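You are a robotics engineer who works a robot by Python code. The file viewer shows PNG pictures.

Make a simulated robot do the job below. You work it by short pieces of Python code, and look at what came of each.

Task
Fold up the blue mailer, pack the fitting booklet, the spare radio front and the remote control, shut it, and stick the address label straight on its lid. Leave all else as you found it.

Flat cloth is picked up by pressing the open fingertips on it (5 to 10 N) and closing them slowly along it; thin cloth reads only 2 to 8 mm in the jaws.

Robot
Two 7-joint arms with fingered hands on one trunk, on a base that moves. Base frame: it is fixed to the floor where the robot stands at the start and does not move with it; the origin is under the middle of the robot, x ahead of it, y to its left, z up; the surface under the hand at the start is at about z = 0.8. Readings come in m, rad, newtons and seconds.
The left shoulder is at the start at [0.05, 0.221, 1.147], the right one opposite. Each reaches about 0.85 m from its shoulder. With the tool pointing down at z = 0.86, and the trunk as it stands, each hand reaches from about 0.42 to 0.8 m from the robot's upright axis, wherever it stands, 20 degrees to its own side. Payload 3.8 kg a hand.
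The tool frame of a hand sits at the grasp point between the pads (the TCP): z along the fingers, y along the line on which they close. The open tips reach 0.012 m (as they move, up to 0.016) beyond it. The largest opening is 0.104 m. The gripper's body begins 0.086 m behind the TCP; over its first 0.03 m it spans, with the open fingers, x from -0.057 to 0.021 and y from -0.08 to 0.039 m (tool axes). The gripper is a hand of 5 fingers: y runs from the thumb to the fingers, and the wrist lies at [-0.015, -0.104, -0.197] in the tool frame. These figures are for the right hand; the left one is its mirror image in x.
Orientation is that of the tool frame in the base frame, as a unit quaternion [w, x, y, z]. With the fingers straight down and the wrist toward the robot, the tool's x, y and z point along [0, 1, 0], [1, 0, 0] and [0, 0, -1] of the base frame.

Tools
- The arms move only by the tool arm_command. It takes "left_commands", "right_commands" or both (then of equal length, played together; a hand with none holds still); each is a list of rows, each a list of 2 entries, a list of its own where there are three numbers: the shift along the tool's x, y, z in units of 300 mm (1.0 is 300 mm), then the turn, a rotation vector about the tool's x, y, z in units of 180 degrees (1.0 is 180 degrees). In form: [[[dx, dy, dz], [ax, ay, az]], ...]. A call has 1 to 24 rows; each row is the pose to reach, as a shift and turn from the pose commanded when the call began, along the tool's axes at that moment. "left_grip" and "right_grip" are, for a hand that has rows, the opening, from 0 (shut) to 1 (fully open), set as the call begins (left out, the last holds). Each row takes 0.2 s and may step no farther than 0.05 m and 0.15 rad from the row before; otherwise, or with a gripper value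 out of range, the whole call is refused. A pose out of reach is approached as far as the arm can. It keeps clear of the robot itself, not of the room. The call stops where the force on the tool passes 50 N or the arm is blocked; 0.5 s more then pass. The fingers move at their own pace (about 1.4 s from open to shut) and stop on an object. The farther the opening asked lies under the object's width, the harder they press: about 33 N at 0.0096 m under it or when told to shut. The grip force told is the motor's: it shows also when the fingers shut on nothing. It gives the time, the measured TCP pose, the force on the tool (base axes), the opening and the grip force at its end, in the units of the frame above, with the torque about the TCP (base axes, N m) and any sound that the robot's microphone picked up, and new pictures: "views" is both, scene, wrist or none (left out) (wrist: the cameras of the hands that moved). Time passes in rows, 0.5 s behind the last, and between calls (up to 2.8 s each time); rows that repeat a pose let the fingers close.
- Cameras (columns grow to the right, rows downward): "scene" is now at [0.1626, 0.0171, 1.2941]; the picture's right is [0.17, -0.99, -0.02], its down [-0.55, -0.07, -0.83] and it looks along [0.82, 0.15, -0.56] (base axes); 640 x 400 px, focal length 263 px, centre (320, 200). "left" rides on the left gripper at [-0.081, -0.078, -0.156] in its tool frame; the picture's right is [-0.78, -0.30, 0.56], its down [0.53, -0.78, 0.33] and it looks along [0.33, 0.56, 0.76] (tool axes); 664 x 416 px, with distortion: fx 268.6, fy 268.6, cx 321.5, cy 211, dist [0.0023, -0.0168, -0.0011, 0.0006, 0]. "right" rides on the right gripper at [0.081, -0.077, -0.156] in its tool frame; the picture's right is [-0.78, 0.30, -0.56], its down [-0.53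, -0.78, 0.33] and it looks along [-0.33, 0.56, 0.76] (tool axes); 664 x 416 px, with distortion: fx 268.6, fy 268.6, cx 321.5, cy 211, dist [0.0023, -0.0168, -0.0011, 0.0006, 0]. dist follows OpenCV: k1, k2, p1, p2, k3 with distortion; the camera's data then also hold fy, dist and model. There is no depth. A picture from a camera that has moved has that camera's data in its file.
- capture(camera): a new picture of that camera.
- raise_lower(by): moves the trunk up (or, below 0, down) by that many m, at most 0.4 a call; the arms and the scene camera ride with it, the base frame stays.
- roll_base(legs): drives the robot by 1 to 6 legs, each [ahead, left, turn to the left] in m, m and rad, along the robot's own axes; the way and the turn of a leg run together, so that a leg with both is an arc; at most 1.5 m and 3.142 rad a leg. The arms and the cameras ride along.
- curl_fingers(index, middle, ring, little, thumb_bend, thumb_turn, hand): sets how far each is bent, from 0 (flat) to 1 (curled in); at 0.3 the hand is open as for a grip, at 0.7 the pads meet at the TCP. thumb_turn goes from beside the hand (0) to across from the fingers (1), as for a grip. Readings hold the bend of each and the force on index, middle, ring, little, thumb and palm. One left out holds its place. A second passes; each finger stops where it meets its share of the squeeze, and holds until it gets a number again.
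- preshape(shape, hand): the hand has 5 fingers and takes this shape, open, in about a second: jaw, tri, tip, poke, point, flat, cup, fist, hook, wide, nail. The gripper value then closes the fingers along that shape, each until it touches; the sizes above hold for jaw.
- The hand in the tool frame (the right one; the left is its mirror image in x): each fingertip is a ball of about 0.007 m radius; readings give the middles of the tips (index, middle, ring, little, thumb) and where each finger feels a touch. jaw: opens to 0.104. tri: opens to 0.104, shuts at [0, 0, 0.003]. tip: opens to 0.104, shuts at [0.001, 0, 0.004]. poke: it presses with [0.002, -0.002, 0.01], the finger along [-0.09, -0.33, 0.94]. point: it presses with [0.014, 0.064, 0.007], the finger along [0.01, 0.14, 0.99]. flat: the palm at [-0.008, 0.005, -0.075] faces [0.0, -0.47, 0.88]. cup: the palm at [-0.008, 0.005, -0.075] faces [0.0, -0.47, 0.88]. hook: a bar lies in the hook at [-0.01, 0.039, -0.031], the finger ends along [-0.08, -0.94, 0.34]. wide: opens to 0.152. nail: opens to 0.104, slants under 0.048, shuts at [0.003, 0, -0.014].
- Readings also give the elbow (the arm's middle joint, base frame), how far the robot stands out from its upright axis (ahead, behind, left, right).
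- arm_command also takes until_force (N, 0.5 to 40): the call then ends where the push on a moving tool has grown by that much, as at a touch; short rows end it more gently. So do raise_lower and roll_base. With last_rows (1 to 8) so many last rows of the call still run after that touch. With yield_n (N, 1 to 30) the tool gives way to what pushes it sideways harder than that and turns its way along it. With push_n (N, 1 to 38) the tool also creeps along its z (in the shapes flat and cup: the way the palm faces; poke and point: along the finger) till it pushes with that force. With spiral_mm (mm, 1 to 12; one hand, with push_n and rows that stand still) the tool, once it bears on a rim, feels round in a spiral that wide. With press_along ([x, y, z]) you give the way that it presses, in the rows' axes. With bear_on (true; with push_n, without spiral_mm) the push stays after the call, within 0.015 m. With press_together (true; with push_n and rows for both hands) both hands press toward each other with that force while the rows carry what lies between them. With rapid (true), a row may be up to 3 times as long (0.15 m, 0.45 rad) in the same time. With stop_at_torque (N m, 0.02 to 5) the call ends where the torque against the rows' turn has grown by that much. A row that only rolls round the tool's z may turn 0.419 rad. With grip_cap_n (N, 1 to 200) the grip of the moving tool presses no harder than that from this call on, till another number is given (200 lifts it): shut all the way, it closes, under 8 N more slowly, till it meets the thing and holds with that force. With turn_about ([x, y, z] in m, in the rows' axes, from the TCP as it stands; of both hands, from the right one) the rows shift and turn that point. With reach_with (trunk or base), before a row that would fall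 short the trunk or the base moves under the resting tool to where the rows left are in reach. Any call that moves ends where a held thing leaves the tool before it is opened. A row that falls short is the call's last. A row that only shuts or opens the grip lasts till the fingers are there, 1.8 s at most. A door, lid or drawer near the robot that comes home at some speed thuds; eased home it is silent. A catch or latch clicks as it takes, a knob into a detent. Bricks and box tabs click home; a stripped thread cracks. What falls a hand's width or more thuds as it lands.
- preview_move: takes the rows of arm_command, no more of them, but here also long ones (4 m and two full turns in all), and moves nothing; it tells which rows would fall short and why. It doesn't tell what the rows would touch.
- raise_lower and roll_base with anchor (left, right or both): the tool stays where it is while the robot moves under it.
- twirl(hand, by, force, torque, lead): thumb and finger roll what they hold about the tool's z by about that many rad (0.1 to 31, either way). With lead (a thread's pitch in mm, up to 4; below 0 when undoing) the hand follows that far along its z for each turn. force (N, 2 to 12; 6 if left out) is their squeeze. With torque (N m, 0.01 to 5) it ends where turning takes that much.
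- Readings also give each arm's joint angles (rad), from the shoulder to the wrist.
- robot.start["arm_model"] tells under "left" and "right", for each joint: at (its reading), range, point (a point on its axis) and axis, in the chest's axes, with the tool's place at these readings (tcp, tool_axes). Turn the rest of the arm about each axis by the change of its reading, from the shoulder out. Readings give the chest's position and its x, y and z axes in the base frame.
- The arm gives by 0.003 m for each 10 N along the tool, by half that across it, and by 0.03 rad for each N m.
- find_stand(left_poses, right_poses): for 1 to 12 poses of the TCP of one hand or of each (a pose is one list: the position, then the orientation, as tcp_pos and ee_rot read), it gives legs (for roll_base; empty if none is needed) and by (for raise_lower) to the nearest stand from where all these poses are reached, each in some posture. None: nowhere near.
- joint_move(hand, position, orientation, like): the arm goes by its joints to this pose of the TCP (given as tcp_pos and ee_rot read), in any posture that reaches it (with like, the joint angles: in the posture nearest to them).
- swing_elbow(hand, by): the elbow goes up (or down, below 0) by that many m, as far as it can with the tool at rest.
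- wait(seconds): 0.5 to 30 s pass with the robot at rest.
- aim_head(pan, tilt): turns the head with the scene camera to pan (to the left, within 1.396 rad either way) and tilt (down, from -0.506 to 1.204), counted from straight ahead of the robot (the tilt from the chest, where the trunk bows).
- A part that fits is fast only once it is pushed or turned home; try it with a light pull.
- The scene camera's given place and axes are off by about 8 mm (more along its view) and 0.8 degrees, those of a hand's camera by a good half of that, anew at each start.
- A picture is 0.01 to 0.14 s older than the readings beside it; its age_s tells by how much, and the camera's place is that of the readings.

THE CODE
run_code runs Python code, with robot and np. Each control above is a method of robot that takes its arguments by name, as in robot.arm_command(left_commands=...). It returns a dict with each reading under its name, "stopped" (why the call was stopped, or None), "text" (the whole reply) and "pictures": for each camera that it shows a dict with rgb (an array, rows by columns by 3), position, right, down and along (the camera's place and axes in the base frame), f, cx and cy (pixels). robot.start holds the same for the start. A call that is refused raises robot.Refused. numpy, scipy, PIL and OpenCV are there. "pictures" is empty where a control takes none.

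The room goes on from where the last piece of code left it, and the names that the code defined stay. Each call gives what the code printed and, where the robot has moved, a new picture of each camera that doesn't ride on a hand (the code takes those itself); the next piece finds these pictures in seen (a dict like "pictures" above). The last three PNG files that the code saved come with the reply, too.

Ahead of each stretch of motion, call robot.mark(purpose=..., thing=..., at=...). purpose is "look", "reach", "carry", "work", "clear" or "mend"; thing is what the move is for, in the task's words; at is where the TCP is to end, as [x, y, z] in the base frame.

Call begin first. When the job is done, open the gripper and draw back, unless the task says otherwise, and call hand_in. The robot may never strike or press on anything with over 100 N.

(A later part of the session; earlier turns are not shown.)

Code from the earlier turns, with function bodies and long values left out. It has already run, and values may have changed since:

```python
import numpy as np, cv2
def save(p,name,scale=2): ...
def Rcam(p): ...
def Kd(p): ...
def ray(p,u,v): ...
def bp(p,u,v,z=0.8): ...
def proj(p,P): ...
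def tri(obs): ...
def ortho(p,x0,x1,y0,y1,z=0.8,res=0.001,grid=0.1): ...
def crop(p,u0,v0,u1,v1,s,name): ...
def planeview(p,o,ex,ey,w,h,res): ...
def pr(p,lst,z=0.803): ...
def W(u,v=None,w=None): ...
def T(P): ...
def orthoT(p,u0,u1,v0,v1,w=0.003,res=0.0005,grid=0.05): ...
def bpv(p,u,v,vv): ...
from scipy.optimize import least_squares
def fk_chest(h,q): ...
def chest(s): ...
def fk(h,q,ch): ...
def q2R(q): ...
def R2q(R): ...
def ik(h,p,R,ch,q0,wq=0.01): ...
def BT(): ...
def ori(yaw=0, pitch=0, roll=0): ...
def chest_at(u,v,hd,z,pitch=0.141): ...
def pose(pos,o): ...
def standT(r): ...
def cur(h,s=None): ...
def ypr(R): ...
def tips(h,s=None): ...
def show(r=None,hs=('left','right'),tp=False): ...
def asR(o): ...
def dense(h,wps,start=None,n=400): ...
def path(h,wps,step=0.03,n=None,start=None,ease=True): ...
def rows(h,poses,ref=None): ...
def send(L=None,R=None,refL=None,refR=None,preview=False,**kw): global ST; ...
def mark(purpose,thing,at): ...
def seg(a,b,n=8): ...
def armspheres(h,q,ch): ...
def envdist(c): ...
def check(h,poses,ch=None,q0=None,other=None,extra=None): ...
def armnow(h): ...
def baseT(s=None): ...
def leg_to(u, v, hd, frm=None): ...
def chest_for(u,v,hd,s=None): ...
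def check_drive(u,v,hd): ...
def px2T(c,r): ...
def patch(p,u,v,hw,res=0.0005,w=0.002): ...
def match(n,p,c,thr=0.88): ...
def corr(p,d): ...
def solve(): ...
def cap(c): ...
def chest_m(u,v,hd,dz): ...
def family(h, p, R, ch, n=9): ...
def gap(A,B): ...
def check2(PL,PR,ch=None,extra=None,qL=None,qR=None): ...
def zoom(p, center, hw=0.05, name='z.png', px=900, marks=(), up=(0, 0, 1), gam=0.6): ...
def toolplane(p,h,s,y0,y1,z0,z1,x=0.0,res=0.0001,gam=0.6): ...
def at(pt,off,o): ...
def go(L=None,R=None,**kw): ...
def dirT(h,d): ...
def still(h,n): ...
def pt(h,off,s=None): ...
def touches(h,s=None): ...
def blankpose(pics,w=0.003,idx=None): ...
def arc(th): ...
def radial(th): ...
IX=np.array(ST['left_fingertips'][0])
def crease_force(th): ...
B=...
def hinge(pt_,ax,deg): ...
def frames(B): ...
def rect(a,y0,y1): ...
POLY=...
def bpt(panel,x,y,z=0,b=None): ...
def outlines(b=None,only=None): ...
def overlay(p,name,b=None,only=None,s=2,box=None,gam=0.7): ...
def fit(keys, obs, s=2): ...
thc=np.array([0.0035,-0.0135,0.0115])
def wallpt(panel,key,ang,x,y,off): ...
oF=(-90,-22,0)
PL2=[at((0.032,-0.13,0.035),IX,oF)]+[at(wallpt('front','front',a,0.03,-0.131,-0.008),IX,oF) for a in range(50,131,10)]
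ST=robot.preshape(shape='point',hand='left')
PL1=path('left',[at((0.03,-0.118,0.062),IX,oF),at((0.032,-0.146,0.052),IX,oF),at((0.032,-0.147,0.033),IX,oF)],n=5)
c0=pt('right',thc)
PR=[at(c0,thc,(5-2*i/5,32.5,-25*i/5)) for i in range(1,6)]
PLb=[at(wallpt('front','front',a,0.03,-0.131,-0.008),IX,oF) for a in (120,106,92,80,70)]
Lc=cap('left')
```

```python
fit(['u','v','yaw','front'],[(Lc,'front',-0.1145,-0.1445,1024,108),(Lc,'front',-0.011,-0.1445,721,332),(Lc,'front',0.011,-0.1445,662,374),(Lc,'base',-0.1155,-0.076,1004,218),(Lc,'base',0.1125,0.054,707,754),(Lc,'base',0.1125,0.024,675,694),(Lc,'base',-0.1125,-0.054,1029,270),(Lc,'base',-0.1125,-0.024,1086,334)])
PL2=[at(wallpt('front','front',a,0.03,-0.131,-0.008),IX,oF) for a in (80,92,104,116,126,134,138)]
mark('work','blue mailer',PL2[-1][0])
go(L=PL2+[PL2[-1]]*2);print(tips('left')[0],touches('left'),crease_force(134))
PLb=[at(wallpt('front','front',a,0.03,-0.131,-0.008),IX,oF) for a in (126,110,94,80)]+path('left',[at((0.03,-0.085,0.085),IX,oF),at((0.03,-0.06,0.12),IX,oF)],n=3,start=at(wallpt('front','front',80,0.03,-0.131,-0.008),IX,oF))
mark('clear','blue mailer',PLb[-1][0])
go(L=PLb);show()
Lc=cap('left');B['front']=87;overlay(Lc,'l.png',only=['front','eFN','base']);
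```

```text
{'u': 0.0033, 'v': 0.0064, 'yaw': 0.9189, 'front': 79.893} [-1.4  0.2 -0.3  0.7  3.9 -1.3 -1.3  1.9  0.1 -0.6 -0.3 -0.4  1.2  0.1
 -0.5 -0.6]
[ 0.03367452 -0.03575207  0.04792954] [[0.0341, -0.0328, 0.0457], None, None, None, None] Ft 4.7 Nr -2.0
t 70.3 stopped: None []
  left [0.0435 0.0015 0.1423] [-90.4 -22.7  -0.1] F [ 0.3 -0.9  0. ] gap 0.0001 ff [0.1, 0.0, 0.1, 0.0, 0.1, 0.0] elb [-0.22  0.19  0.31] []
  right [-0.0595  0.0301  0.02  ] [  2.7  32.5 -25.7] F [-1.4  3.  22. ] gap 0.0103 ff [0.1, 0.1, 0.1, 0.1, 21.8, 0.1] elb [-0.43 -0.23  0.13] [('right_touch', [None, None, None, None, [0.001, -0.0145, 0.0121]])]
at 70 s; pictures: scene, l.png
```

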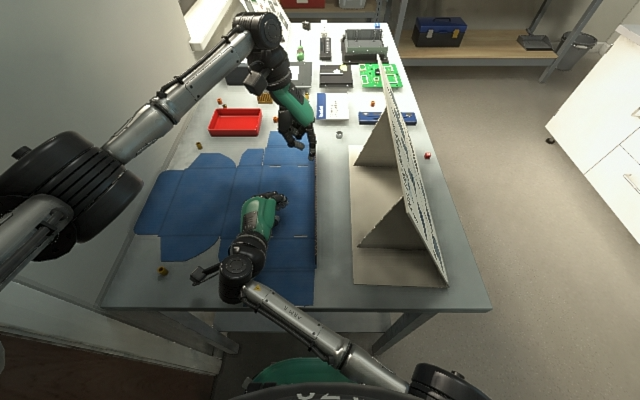

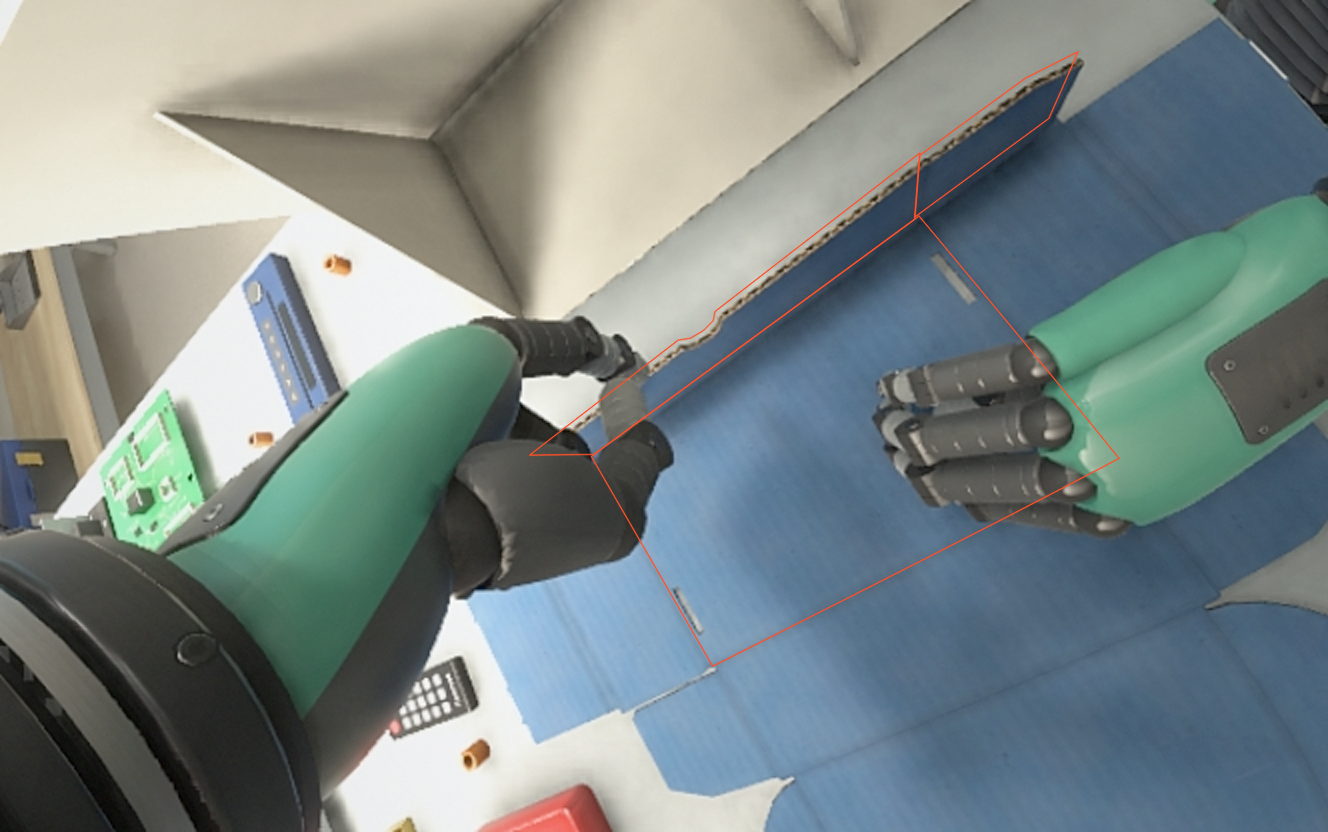

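```python
B['front']=90
TIPS={'jaw':[[0.006,0.059,0.003],[-0.011,0.059,0.004],[-0.028,0.06,0],[-0.043,0.057,-0.019],[0,-0.06,0.002]],
 'shut':[[0.006,0.0125,0.004],[-0.011,0.0125,0.004],[-0.027,0.0125,0],[-0.042,0.015,-0.012],[0,-0.0125,0.003]],
 'point':[[0.014,0.064,0],[-0.0095,-0.0087,-0.0544],[-0.0255,-0.0103,-0.0568],[-0.0371,-0.0102,-0.0628],[0.0194,0.0332,-0.0273]],
 'prong':[[0.003,-0.003,-0.046],[-0.0096,-0.0033,-0.046],[-0.0256,-0.0064,-0.0518],[-0.0367,-0.0087,-0.0572],[0,-0.059,0.0024]]}
MCP=np.array([[0.012,0.033,-0.078],[-0.008,0.033,-0.08],[-0.027,0.031,-0.082],[-0.045,0.027,-0.088]])
def chain(m,t,Ls):
    d=np.hypot(*(t-m)[1:]);best=None
    for a in np.linspace(0,1.9,40):
        an=np.array([0,a,1.75*a]);e=np.cumsum(np.stack([Ls*np.cos(an),Ls*np.sin(an)],1),0)
        if best is None or abs(np.hypot(*e[-1])-d)<best[0]: best=(abs(np.hypot(*e[-1])-d),e)
    e=best[1];ro=np.arctan2((t-m)[2],(t-m)[1])-np.arctan2(e[-1,1],e[-1,0]);c,s=np.cos(ro),np.sin(ro)
    yz=e@np.array([[c,s],[-s,c]])+m[1:]
    return [m]+[np.r_[m[0]+(t[0]-m[0])*f,q] for f,q in zip((0.5,0.8),yz[:2])]+[t]
_hc={}
def handlocal(shape):
    key=shape if isinstance(shape,str) else None
    if key in _hc: return _hc[key]
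    tp_=np.array(TIPS[shape] if key else shape,float);S=[]
    for i in range(4):
        c=chain(MCP[i],tp_[i],np.array([0.044,0.025,0.02])*(0.85 if i==3 else 1))
        for j,(rr,n_) in enumerate(((0.009,3),(0.008,2),(0.007,2))):
            for q in seg(c[j],c[j+1],n_+1)[1:]: S.append((q,rr,'f%d'%i+('tip' if j==2 else '')))
        S.append((c[0],0.012,'mcp'))
    b=np.array([0.0,-0.04,-0.095]);t=tp_[4];d=np.linalg.norm(t-b);n_=np.cross(t-b,[1,0,0]);n_=-n_/np.linalg.norm(n_)
    bulge=np.sqrt(max(0.112**2-d*d,0))*0.3
    k=b+(t-b)*0.42+n_*bulge*0.8;ip=b+(t-b)*0.78+n_*bulge*0.7
    for q in seg(b,k,3): S.append((q,0.018,'thenar'))
    for q in seg(k,ip,4)[1:]: S.append((q,0.011,'thumb'))
    for q in seg(ip,t,3)[1:]: S.append((q,0.0085,'thumbtip'))
    for x_ in (0.004,-0.018,-0.04):
        for yz in ((0.015,-0.09),(-0.008,-0.103)): S.append((np.r_[x_,yz],0.017,'palm'))
    for l,rr,nm in [((-0.015,-0.07,-0.153),0.038,'cuff'),((-0.015,-0.04,-0.118),0.033,'cuff'),((0.081,-0.082,-0.163),0.028,'cam'),((0.05,-0.085,-0.17),0.015,'cam'),((-0.015,-0.104,-0.197),0.05,'wrist')]: S.append((np.array(l),rr,nm))
    if key: _hc[key]=S
    return S
def handsph(h,pose_,shape):
    sx=np.array([1 if h=='right' else -1,1,1]);return [(pose_[0]+pose_[1]@(c*sx),r_,n) for c,r_,n in handlocal(shape)]
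def nowtips(h): return np.array(ST[h+'_fingertips'])*[1 if h=='right' else -1,1,1]
PC={k:np.array(v,np.float32)*1000 for k,v in POLY.items()}
def boxdist(S,b=None,skip=()):
    out={}
    for k,M in frames(b or B).items():
        C=(np.array([s[0] for s in S])-M[:3,3])@M[:3,:3]
        for c,(_,r_,n) in zip(C,S):
            if (n,k) in skip or n in skip or k in skip or abs(c[2])>0.06+r_: continue
            d=np.hypot(max(0,-cv2.pointPolygonTest(PC[k],(float(c[0]*1000),float(c[1]*1000)),True)/1000),c[2])-r_-0.0015
            if k not in out or d<out[k][0]: out[k]=(round(float(d),3),n)
    return out
POSTS=[(-0.197,0.24),(0.183,0.28),(0.24,-0.135)]
def fgap(A,Bs):
    a=np.array([s[0] for s in A]);b=np.array([s[0] for s in Bs]);D=np.linalg.norm(a[:,None]-b[None],axis=2)-np.array([s[1] for s in A])[:,None]-np.array([s[1] for s in Bs])[None]
    i,j=np.unravel_index(D.argmin(),D.shape);return (round(float(D[i,j]),3),A[i][2],Bs[j][2])
def body(h,pose_,shape,ch,q):
    q,e1,e2=ik(h,W(pose_[0]),BT()@pose_[1],ch,q)
    return [s for s in armspheres(h,q,ch) if s[2] in ('upper','elbow','fore','wrist')]+handsph(h,pose_,shape),q,e1+0.1*e2
def audit(h,poses,shape,bs=None,ch=None,q0=None,other=None,skip=(),lim=0.015):
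    ch=ch or chest(ST);q=np.array(ST[h+'_joint angles'] if q0 is None else q0);worst={};emax=0
    for i,ps in enumerate(poses):
        S,q,e=body(h,ps,shape,ch,q);emax=max(emax,e)
        D=boxdist(S,bs[i] if isinstance(bs,list) else bs,skip)
        for c,r_,n in S:
            ds=envdist(c);ds['post']=min(np.linalg.norm([c[0]-a,c[1]-b_,max(0,c[2]-0.02)]) for a,b_ in POSTS)-0.006
            for k,d in ds.items():
                if k not in D or d-r_<D[k][0]: D[k]=(round(float(d-r_),3),n)
        if other is not None: D['other']=fgap(S,other)
        for k,v in D.items():
            if k not in worst or v[0]<worst[k][0]: worst[k]=v+(i,)
    print(h,'ikerr %.3f'%emax,{k:v for k,v in worst.items() if v[0]<(lim if k in POLY or k=='table' else 0.05)},'q',q.round(2));return S,q
B2=dict(B,u=-0.047,v=-0.049);chN=chest_m(-0.70,-0.07,0,0.06)
TH_=np.array([0,-0.059,0.0024]);thS=np.array([0,-0.0125,0.003])
qr0=[0.0,0.1,-0.6,1.6,-0.5,0.0,0.3]
audit('right',[at((-0.292,-0.03,-0.012),TH_,(35,70,0)),at((-0.285,-0.03,0.07),TH_,(35,70,0))],'jaw',B2,chN,qr0,skip=('s2N',))
SR,qR=audit('right',[at((-0.25,-0.04,0.0115),thS,(45,33,0))],'shut',B2,chN,qr0)
def lidpose(a,r_=0.14,x=-0.142,b=None):
    b=dict(b or B2,back=a);f=np.clip((a-85)/35,0,1)
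    return at(bpt('lid',x,0.075+r_,-0.010,b),TH_,(-40*f,68-23*f,0)),b
LP=[lidpose(a) for a in range(10,136,10)]
audit('left',[l[0] for l in LP],'prong',[l[1] for l in LP],chN,[0.2,0.1,-0.3,1.5,0,0,0.3],other=SR,skip=('thumbtip',))
print(boxdist(SR,dict(B2,back=133)))
```

```text
right ikerr 0.000 {} q [-0.21  0.15 -0.49  1.91 -0.34  0.31  0.33]
right ikerr 0.000 {'sN': (0.008, 'thumbtip', 0), 's1N': (0.003, 'thumbtip', 0), 's2N': (0.0, 'thumbtip', 0), 'table': (0.003, 'thumbtip', 0)} q [ 0.35  0.58 -0.92  1.85  0.19 -0.34  0.39]
left ikerr 0.000 {'wN': (-0.005, 'thumb', 0), 'wall': (0.02, 'elbow', 11), 'handle': (-0.004, 'elbow', 11), 'table': (0.007, 'thumbtip', 0), 'other': (0.021, 'thumb', 'mcp', 12)} q [ 0.36  0.41 -0.57  1.9   0.56 -0.44 -0.05]
{'base': (0.051, 'f3tip'), 'front': (0.07, 'f3'), 'back': (0.047, 'f2'), 'lid': (0.054, 'f2'), 'tuck': (0.088, 'mcp'), 'eFN': (0.042, 'palm'), 'eBN': (-0.001, 'f0'), 'sN': (0.008, 'thumbtip'), 's1N': (0.003, 'thumbtip'), 's2N': (0.0, 'thumbtip'), 'wN': (0.002, 'mcp'), 'eFF': (0.279, 'f3tip'), 'eBF': (0.272, 'f3tip'), 'sF': (0.274, 'f3tip'), 's1F': (0.344, 'f3tip'), 's2F': (0.35, 'f3tip'), 'wF': (0.263, 'f3tip')}
at 70 s; pictures: none, as the robot has not moved
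```

```python
p,R=cur('right')
PR=path('right',[(p+[-0.004,-0.03,0],R),(p+[-0.02,-0.052,0],R),(p+[-0.05,-0.057,0],R)],n=9)
check2([cur('left')],PR)
mark('carry','blue mailer',PR[-1][0])
go(R=PR,push_n=14,press_along=dirT('right',(0,0,-1)));show(hs=['right']);print(touches('right'))
B.update(u=B['u']-0.05,v=B['v']-0.057)
overlay(cap('scene'),'s.png',s=4,box=(130,110,420,350));
```

```text
left ikerr 0.000 {} q [ 1.24  0.25 -0.96  1.06  1.18 -1.63 -0.94]
right ikerr 0.000 {'table': (0.041, 'cam', 7)} q [ 0.09  0.02 -1.03  1.69 -1.17 -1.22  0.85]
arms gap (0.106, 'elbow', 'wrist', 0)
t 72.6 stopped: None []
  right [-0.1068 -0.0306  0.0203] [  2.7  32.3 -25.9] F [ 4.3 -1.4 12.1] gap 0.0102 ff [0.0, 0.1, 0.1, 0.0, 13.1, 0.1] elb [-0.47 -0.29  0.12] [('right_touch', [None, None, None, None, [-0.001, -0.0201, 0.0085]])]
[None, None, None, None, [-0.1188, -0.0399, 0.0046]]
at 73 s; pictures: scene, s.png
```

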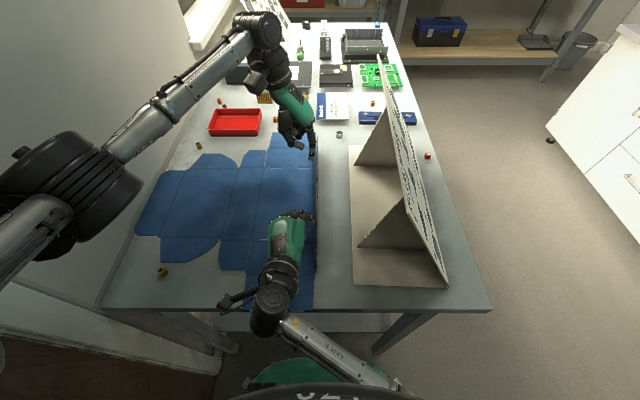

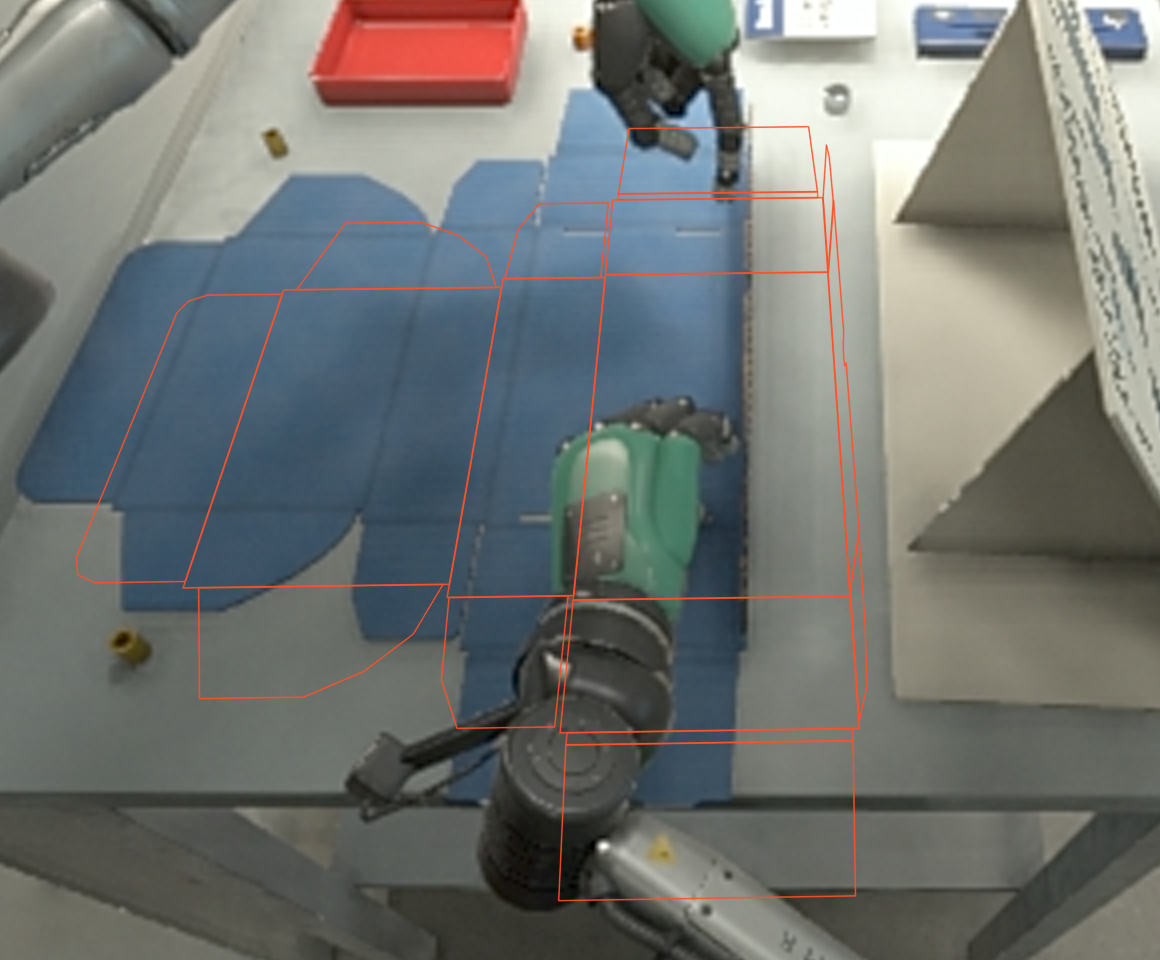

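```python
Sc=cap('scene')
def sp(c,r_,s=4,o=(130,110)): return (c+o[0]*s,r_+o[1]*s)
B.update(u=-0.004,v=0.006)
fit(['u','v','yaw'],[(Sc,'wN',-0.168,0.261,*sp(121,610)),(Sc,'wF',0.168,0.261,*sp(291,176)),(Sc,'eBN',-0.185,0.127,*sp(362,637)),(Sc,'eBF',0.185,0.127,*sp(476,160)),(Sc,'s2F',0.264,0.068,*sp(570,89)),(Sc,'base',0.1125,0.039,*sp(585,231)),(Sc,'base',0.1125,-0.039,*sp(697,231))],s=4)
mark('mend','blue mailer',(0.045,-0.068,0.045))
ST=robot.preshape(shape='jaw',hand='left')
g=bpt('front',0.048,-0.119);print(g)
oG=(-90+B['yaw'],0,0)
PL=path('left',[(g+[0,0,0.06],oG),(g,oG)],n=7)
p,R=cur('right');PR=path('right',[(p+[-0.005,0.03,0.025],(5,38,-12))],n=7)
audit('left',PL,'shut',other=body('right',PR[-1],'shut',chest(ST),ST['right_joint angles'])[0],skip=('front',))
go(L=PL,R=PR,left_grip=0.35);show()
send(L=still('left',4),left_grip=0.0,grip_cap_n=15);show(hs=['left']);print(ST['left_gripper_force'],touches('left'))
```

```text
{'u': -0.0027, 'v': 0.0043, 'yaw': -0.0464} [-0.1 -0.3 -0.4 -0.4  0.   0.7  0.2 -0.3 -0.3  0.1  0.3 -0.2  0.2 -0.1]
[ 0.04519462 -0.0707744   0.0455    ]
left ikerr 0.000 {} q [ 1.03  0.17 -0.83  0.89  1.32 -1.31 -1.18]
t 77.9 stopped: None []
  left [ 0.0458 -0.0711  0.0457] [-89.9   0.   -0.1] F [0.4 0.7 0.5] gap 0.0372 ff [0.0, 0.0, 0.1, 0.0, 0.0, 0.0] elb [-0.24  0.16  0.26] []
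  right [-0.1146 -0.0055  0.0361] [  4.8  37.2 -12.2] F [ -1.  -11.2   0.1] gap 0.0094 ff [0.1, 0.1, 0.0, 0.0, 14.7, 0.0] elb [-0.48 -0.3   0.12] [('right_touch', [None, None, None, None, [-0.0015, -0.017, 0.011]])]
t 80.8 stopped: None []
  left [ 0.0458 -0.0711  0.0456] [-90.2  -0.1  -0.1] F [ 0.5  1.8 -0.1] gap 0.0 ff [6.9, 1.7, 2.9, 1.4, 13.7, 0.1] elb [-0.24  0.17  0.26] [('left_mean force', [0.43, 0.41, 0.03]), ('left_touch', [[-0.0054, -0.0043, 0.0028], [0.0106, -0.0041, 0.0018], [0.0277, -0.0032, -0.0003], [0.0441, -0.0022, -0.0115], [0.0002, -0.0074, 0.0032]])]
14.6 [[0.0404, -0.0668, 0.0428], [0.0564, -0.067, 0.0438], [0.0735, -0.068, 0.0458], [0.0899, -0.069, 0.057], [0.046, -0.0637, 0.0424]]
at 81 s; pictures: scene
```

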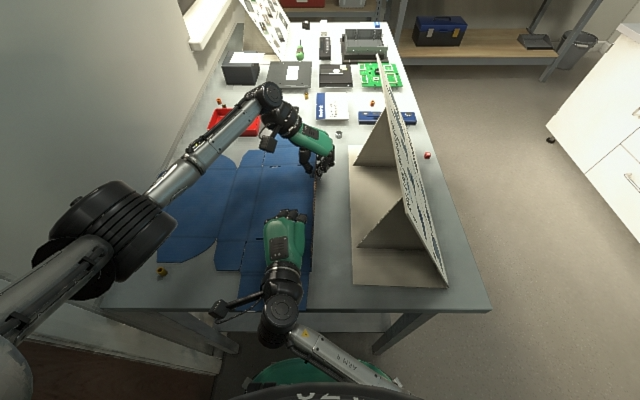

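```python
show(tp=True);print(touches('right'))
overlay(cap('scene'),'s.png',s=4,box=(130,110,420,350));save(cap('right'),'r.png');save(cap('left'),'l.png')
```

```text
t 80.8 stopped: None []
  left [ 0.0458 -0.0711  0.0456] [-90.2  -0.1  -0.1] F [ 0.5  1.8 -0.1] gap 0.0 ff [6.9, 1.7, 2.9, 1.4, 13.7, 0.1] elb [-0.24  0.17  0.26] [('left_mean force', [0.43, 0.41, 0.03]), ('left_touch', [[-0.0054, -0.0043, 0.0028], [0.0106, -0.0041, 0.0018], [0.0277, -0.0032, -0.0003], [0.0441, -0.0022, -0.0115], [0.0002, -0.0074, 0.0032]])]
   tips [[0.0402, -0.0724, 0.0427], [0.0572, -0.0732, 0.0432], [0.0722, -0.0731, 0.0445], [0.088, -0.073, 0.0576], [0.0462, -0.059, 0.0431]] bend [0.71, 0.72, 0.71, 0.72, 0.66, 1.0]
  right [-0.1118 -0.008   0.036 ] [  4.6  37.7 -12.5] F [ -3.3 -15.1   0.1] gap 0.0093 ff [0.0, 0.0, 0.1, 0.0, 16.4, 0.0] elb [-0.48 -0.31  0.12] [('right_mean force', [-8.12, -10.93, 0.42]), ('right_touch', [None, None, None, None, [0.0007, -0.0171, 0.0124]])]
   tips [[-0.1003, 0.0003, 0.0388], [-0.0992, -0.017, 0.0424], [-0.0997, -0.0317, 0.049], [-0.1045, -0.0453, 0.0633], [-0.1202, -0.0124, 0.0259]] bend [0.67, 0.66, 0.66, 0.66, 0.66, 1.0]
[None, None, None, None, [-0.1175, -0.0121, 0.0161]]
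at 81 s; pictures: s.png, r.png, l.png
```

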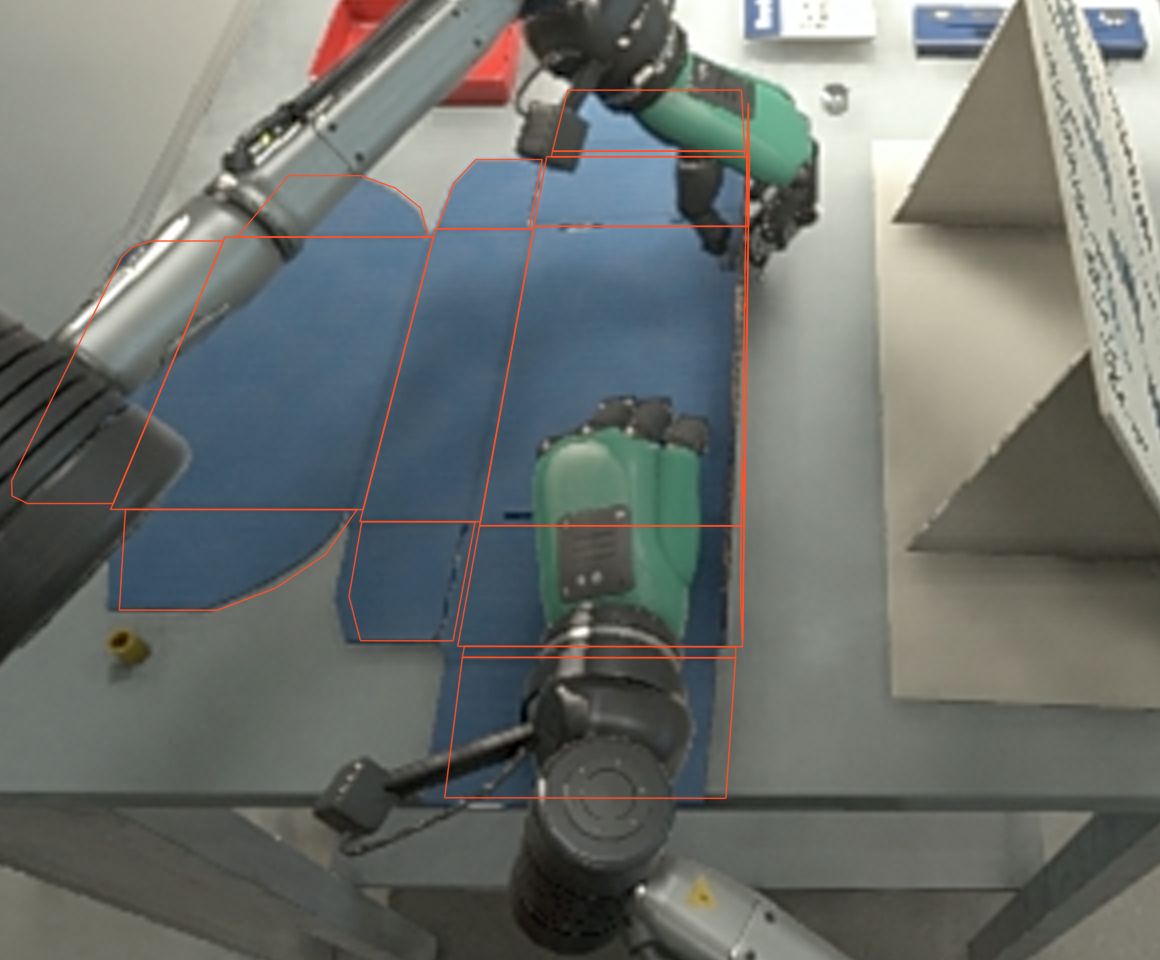

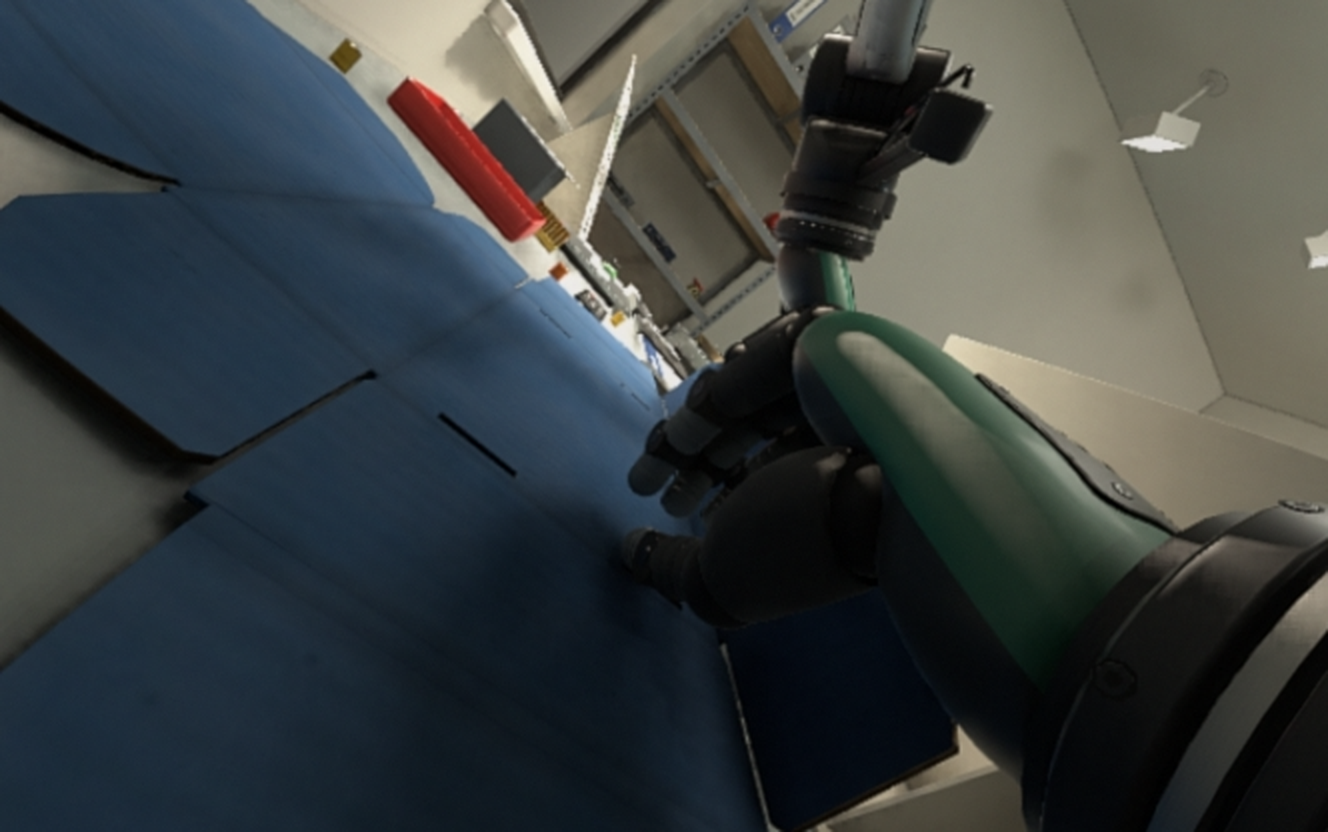

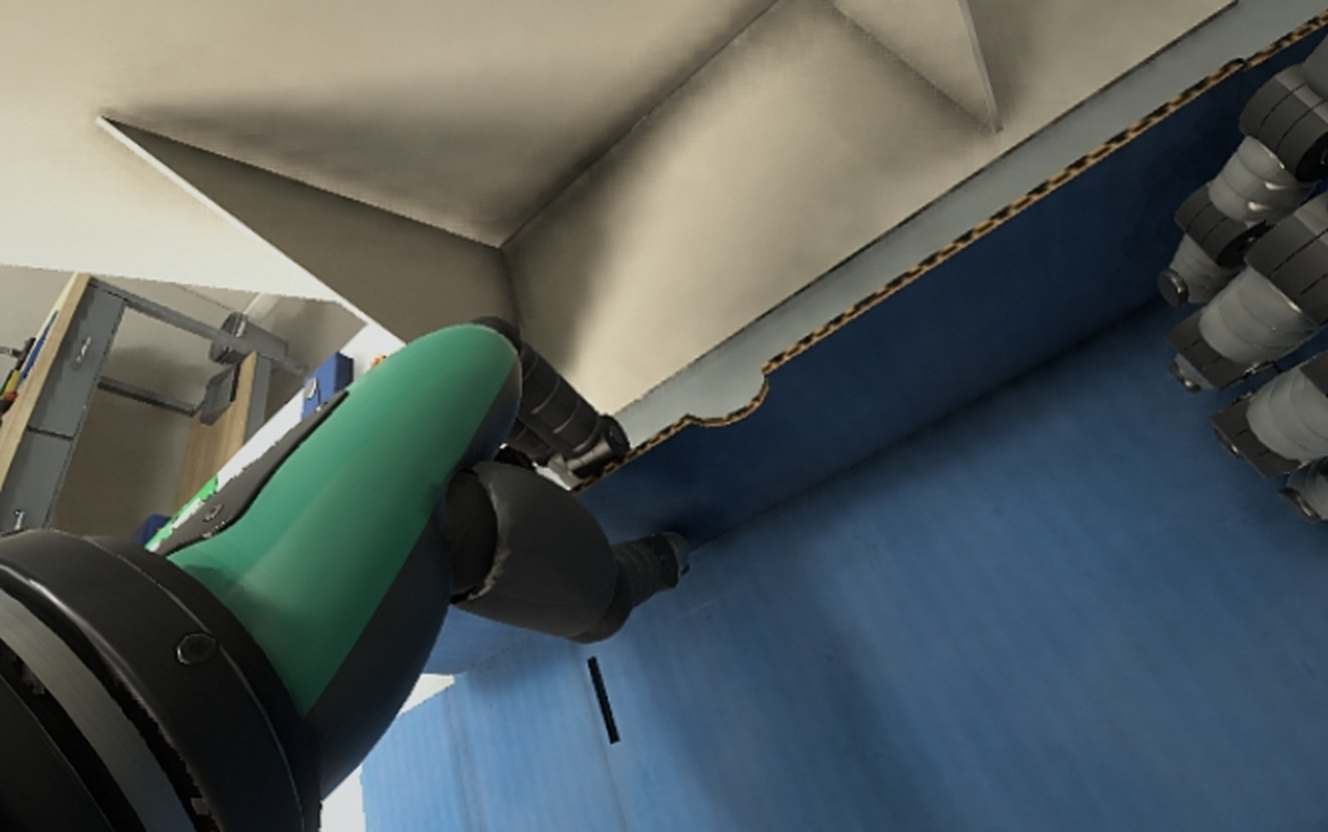

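```python
p,R=cur('right')
mark('mend','blue mailer',p+[-0.012,-0.012,0.015])
send(R=[(p+d,R) for d in ([-0.001,-0.005,0],[-0.003,-0.011,0.0],[-0.006,-0.013,0.005],[-0.012,-0.012,0.015])]);show();print(touches('right'))
overlay(cap('scene'),'s.png',s=4,box=(130,110,420,350));
```

```text
t 82.1 stopped: None []
  left [ 0.0463 -0.0703  0.0459] [-90.    0.3  -0. ] F [ 0.2 -0.3 -0.1] gap 0.0 ff [8.5, 1.8, 2.0, 0.3, 12.7, 0.0] elb [-0.24  0.16  0.26] [('left_touch', [[-0.0058, -0.0031, 0.0043], [0.0108, -0.0045, 0.0018], [0.0272, -0.0045, 0.0], None, [0.0001, -0.0059, 0.0036]])]
  right [-0.1244 -0.0129  0.0513] [  5.   37.8 -11.6] F [0.8 1.  0.1] gap 0.0107 ff [0.1, 0.1, 0.0, 0.0, 0.0, 0.1] elb [-0.49 -0.31  0.12] []
[]
at 82 s; pictures: scene, s.png
```

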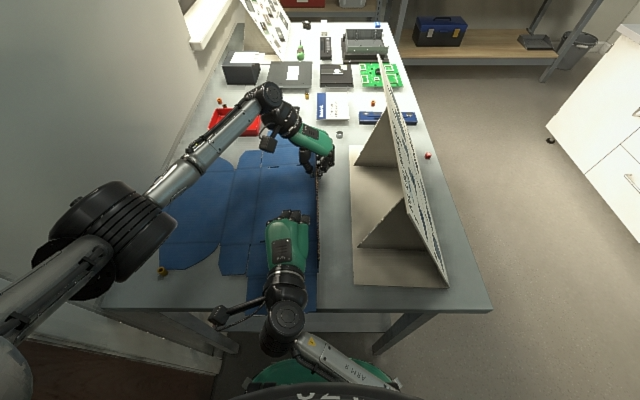

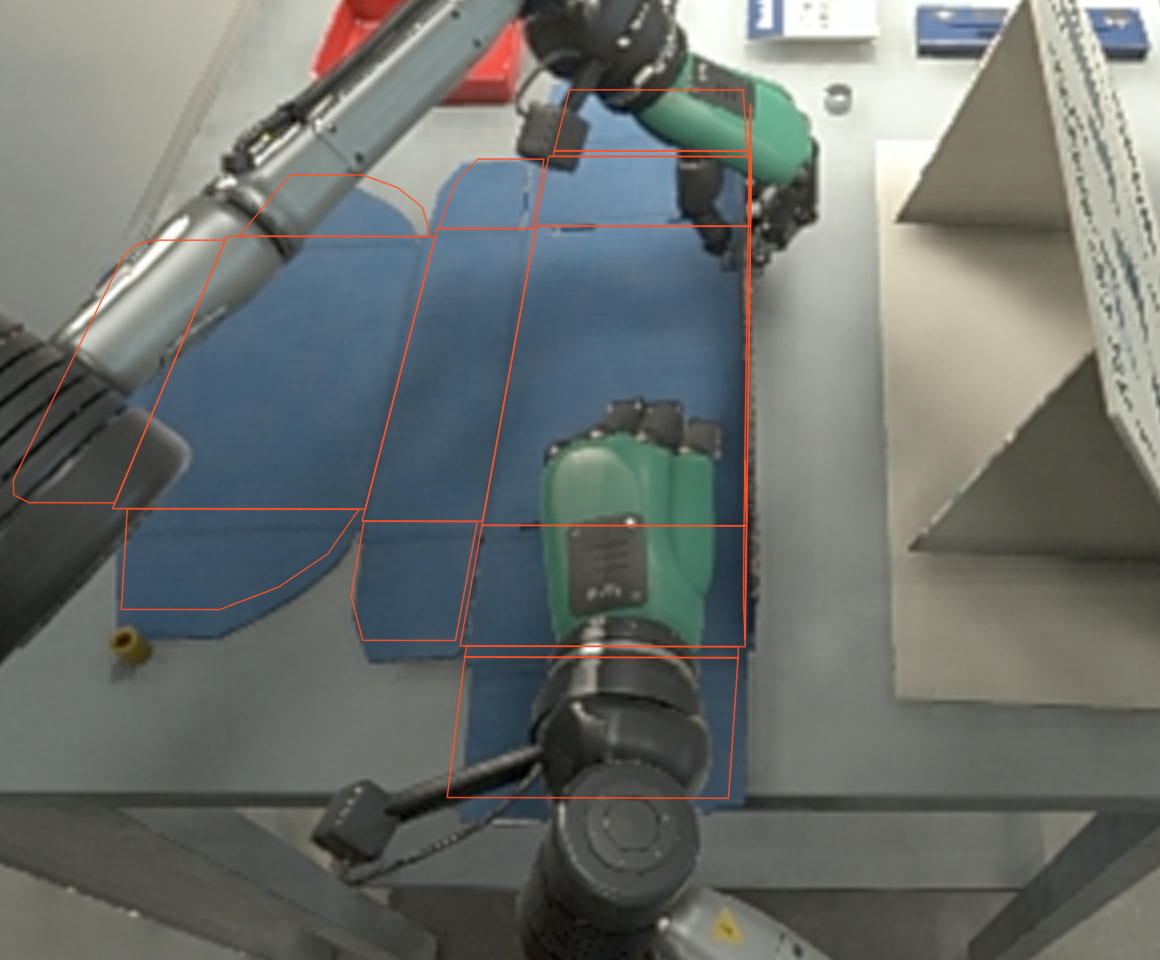

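```python
B.update(w=0.0,tx=0.0,ty=0.0)
_frames=frames
def frames(B):
    F=_frames(B);c=(B['u'],B['v'],0.0015)
    G=hinge(c,(1,0,0),B.get('tx',0))@hinge(c,(0,1,0),B.get('ty',0));G[2,3]+=B.get('w',0)
    return {k:G@M for k,M in F.items()}
def fit(keys,obs,s=2):
    def f(x):
        b=dict(B);b.update(zip(keys,x));return np.concatenate([proj(o[0],W(bpt(o[1],o[2],o[3],0,b)))[0]-((np.array(o[4:6])+0.5)/(o[6] if len(o)>6 else s)-0.5) for o in obs])
    r=least_squares(f,[B[k] for k in keys],x_scale=[0.001 if k in ('u','v','w') else 1 for k in keys]);B.update(zip(keys,map(float,r.x)));print({k:round(B[k],4) for k in keys},r.fun.round(1))
Rc=cap('right');save(Rc,'r.png');Sc=cap('scene')
```

```text
at 82 s; pictures: r.png
```

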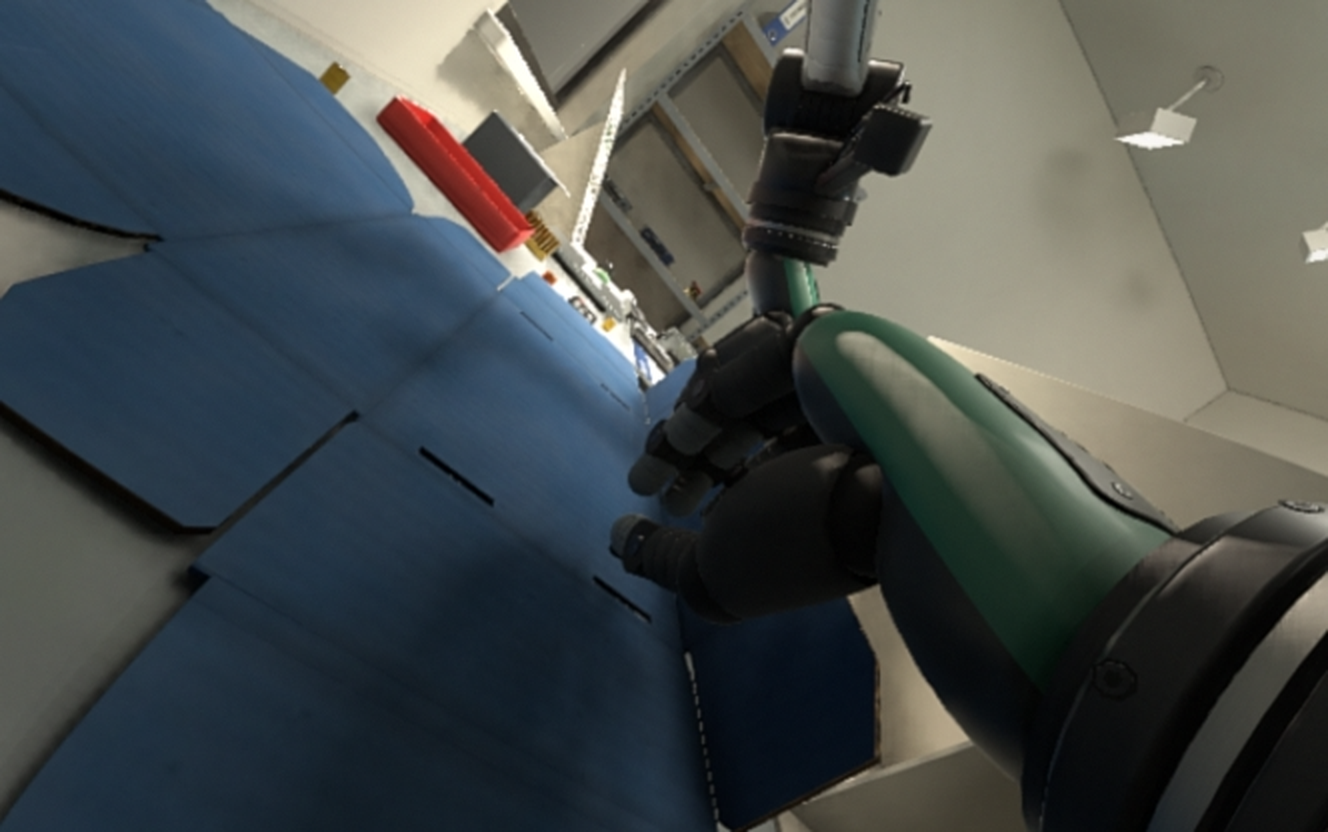

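```python
p,R=cur('left')
PL=path('left',[(p+[0.002,-0.025,-0.002],(-92,0,0)),(p+[-0.012,-0.053,-0.004],(-92,0,0)),(p+[-0.042,-0.058,-0.006],(-92,0,0))],n=9)
audit('left',PL,'shut',other=body('right',cur('right'),'shut',chest(ST),ST['right_joint angles'])[0],skip=('front',))
mark('carry','blue mailer',PL[-1][0])
go(L=PL);show()
B.update(u=-0.047,v=-0.052,yaw=0);Sc=cap('scene');overlay(Sc,'s.png',s=4,box=(130,110,420,350));
```

```text
left ikerr 0.000 {} q [ 0.95  0.14 -0.87  1.06  1.24 -1.28 -1.04]
t 84.4 stopped: None []
  left [ 0.0039 -0.1288  0.0413] [-91.9  -0.1  -0.1] F [ 0.4  0.8 -0.2] gap 0.0 ff [8.0, 2.3, 1.6, 0.2, 12.2, 0.1] elb [-0.25  0.16  0.24] [('left_touch', [[-0.0051, -0.0025, 0.0035], [0.0112, -0.003, 0.0022], [0.0265, -0.0045, 0.0], None, [-0.0003, -0.0066, 0.0028]])]
  right [-0.124  -0.0129  0.0512] [  5.   37.8 -11.6] F [ 0.2 -0.5  0.3] gap 0.0106 ff [0.0, 0.0, 0.0, 0.0, 0.0, 0.0] elb [-0.49 -0.31  0.12] []
at 84 s; pictures: scene, s.png
```

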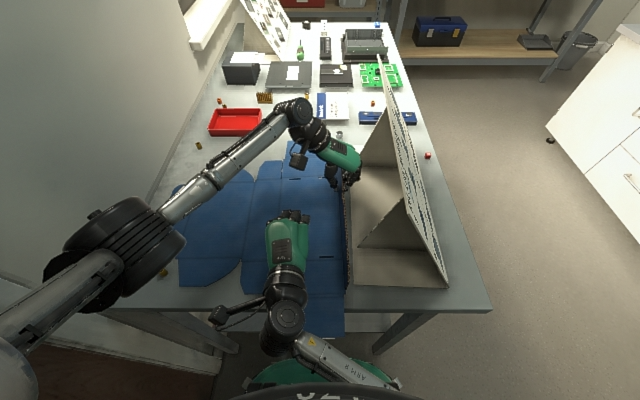

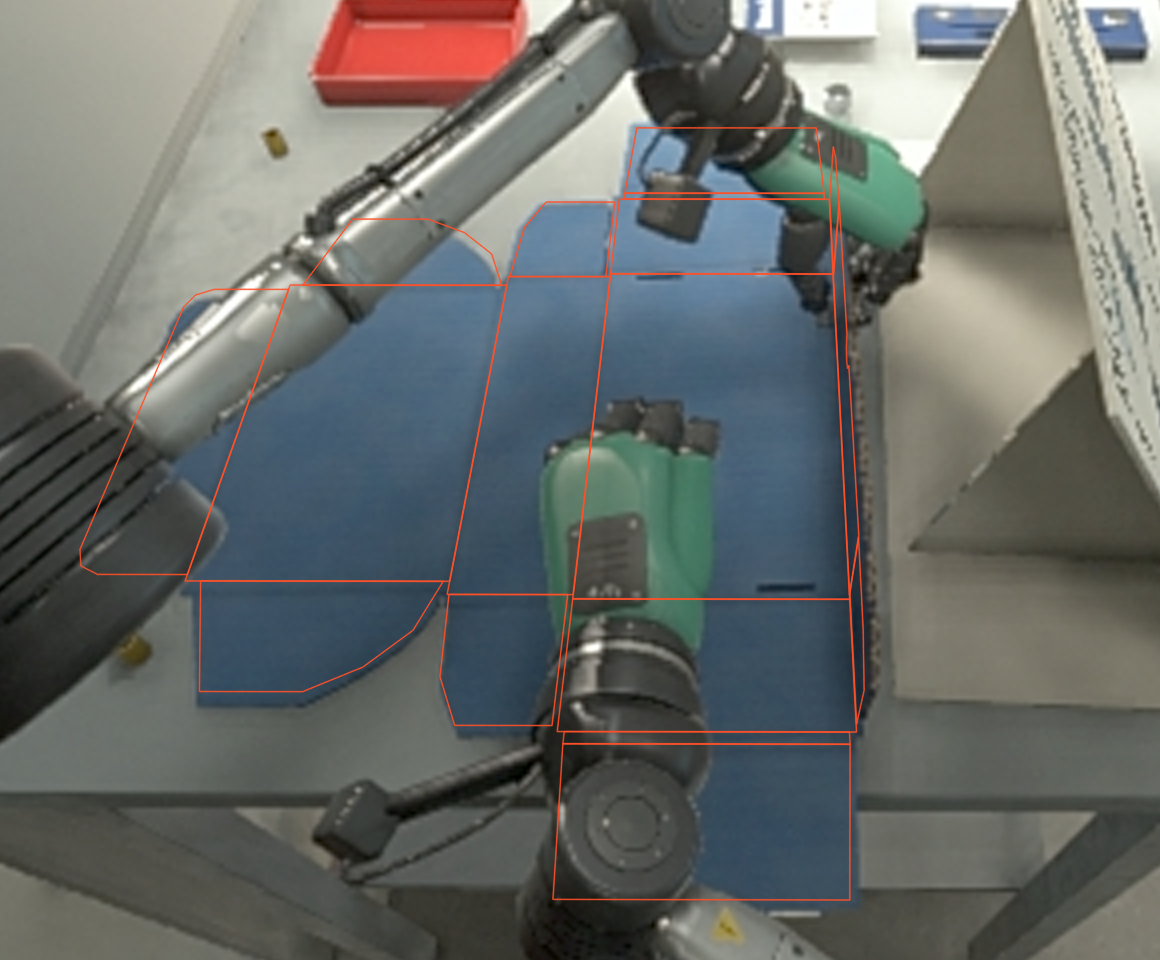

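```python
p,R=cur('left')
mark('clear','blue mailer',(0.02,-0.06,0.14))
PL=[(p,R),(p,R)]+path('left',[(p+[0,0.002,0.04],R),((0.02,-0.06,0.14),(-75,0,0))],n=5)
go(L=PL,left_grip=0.45,grip_cap_n=200)
check_drive(-0.70,-0.09,0)
mark('reach','blue mailer',cur('right')[0]+[-0.18,0,0])
ST=robot.roll_base(legs=[leg_to(-0.70,-0.09,0)]);print(baseT());show()
Sc=cap('scene');overlay(Sc,'s.png',s=4,box=(160,60,420,260));
```

```text
left {'wall': (0.058, 'elbow', np.float64(0.0)), 'handle': (0.017, 'elbow', np.float64(0.8)), 'card': (0.101, 'knuckle', np.float64(1.0)), 'table': (0.186, 'elbow', np.float64(0.1))}
right {'wall': (0.25, 'cam', np.float64(0.0)), 'handle': (0.215, 'cam', np.float64(0.5)), 'card': (0.174, 'wrist', np.float64(0.0)), 'table': (0.084, 'cuff', np.float64(0.0))}
[-0.69612801 -0.09179815 -0.21890406]
t 90.1 stopped: None []
  left [-0.1559 -0.0728  0.1419] [-75.7   0.1   0.2] F [0. 0. 0.] gap 0.0459 ff [0.1, 0.0, 0.0, 0.0, 0.0, 0.0] elb [-0.43  0.21  0.25] []
  right [-0.2999 -0.0207  0.0522] [  4.4  37.6 -11.6] F [-0.5  0.1 -0.4] gap 0.0106 ff [0.1, 0.0, 0.0, 0.1, 0.0, 0.0] elb [-0.67 -0.32  0.12] []
at 90 s; pictures: scene, s.png
```

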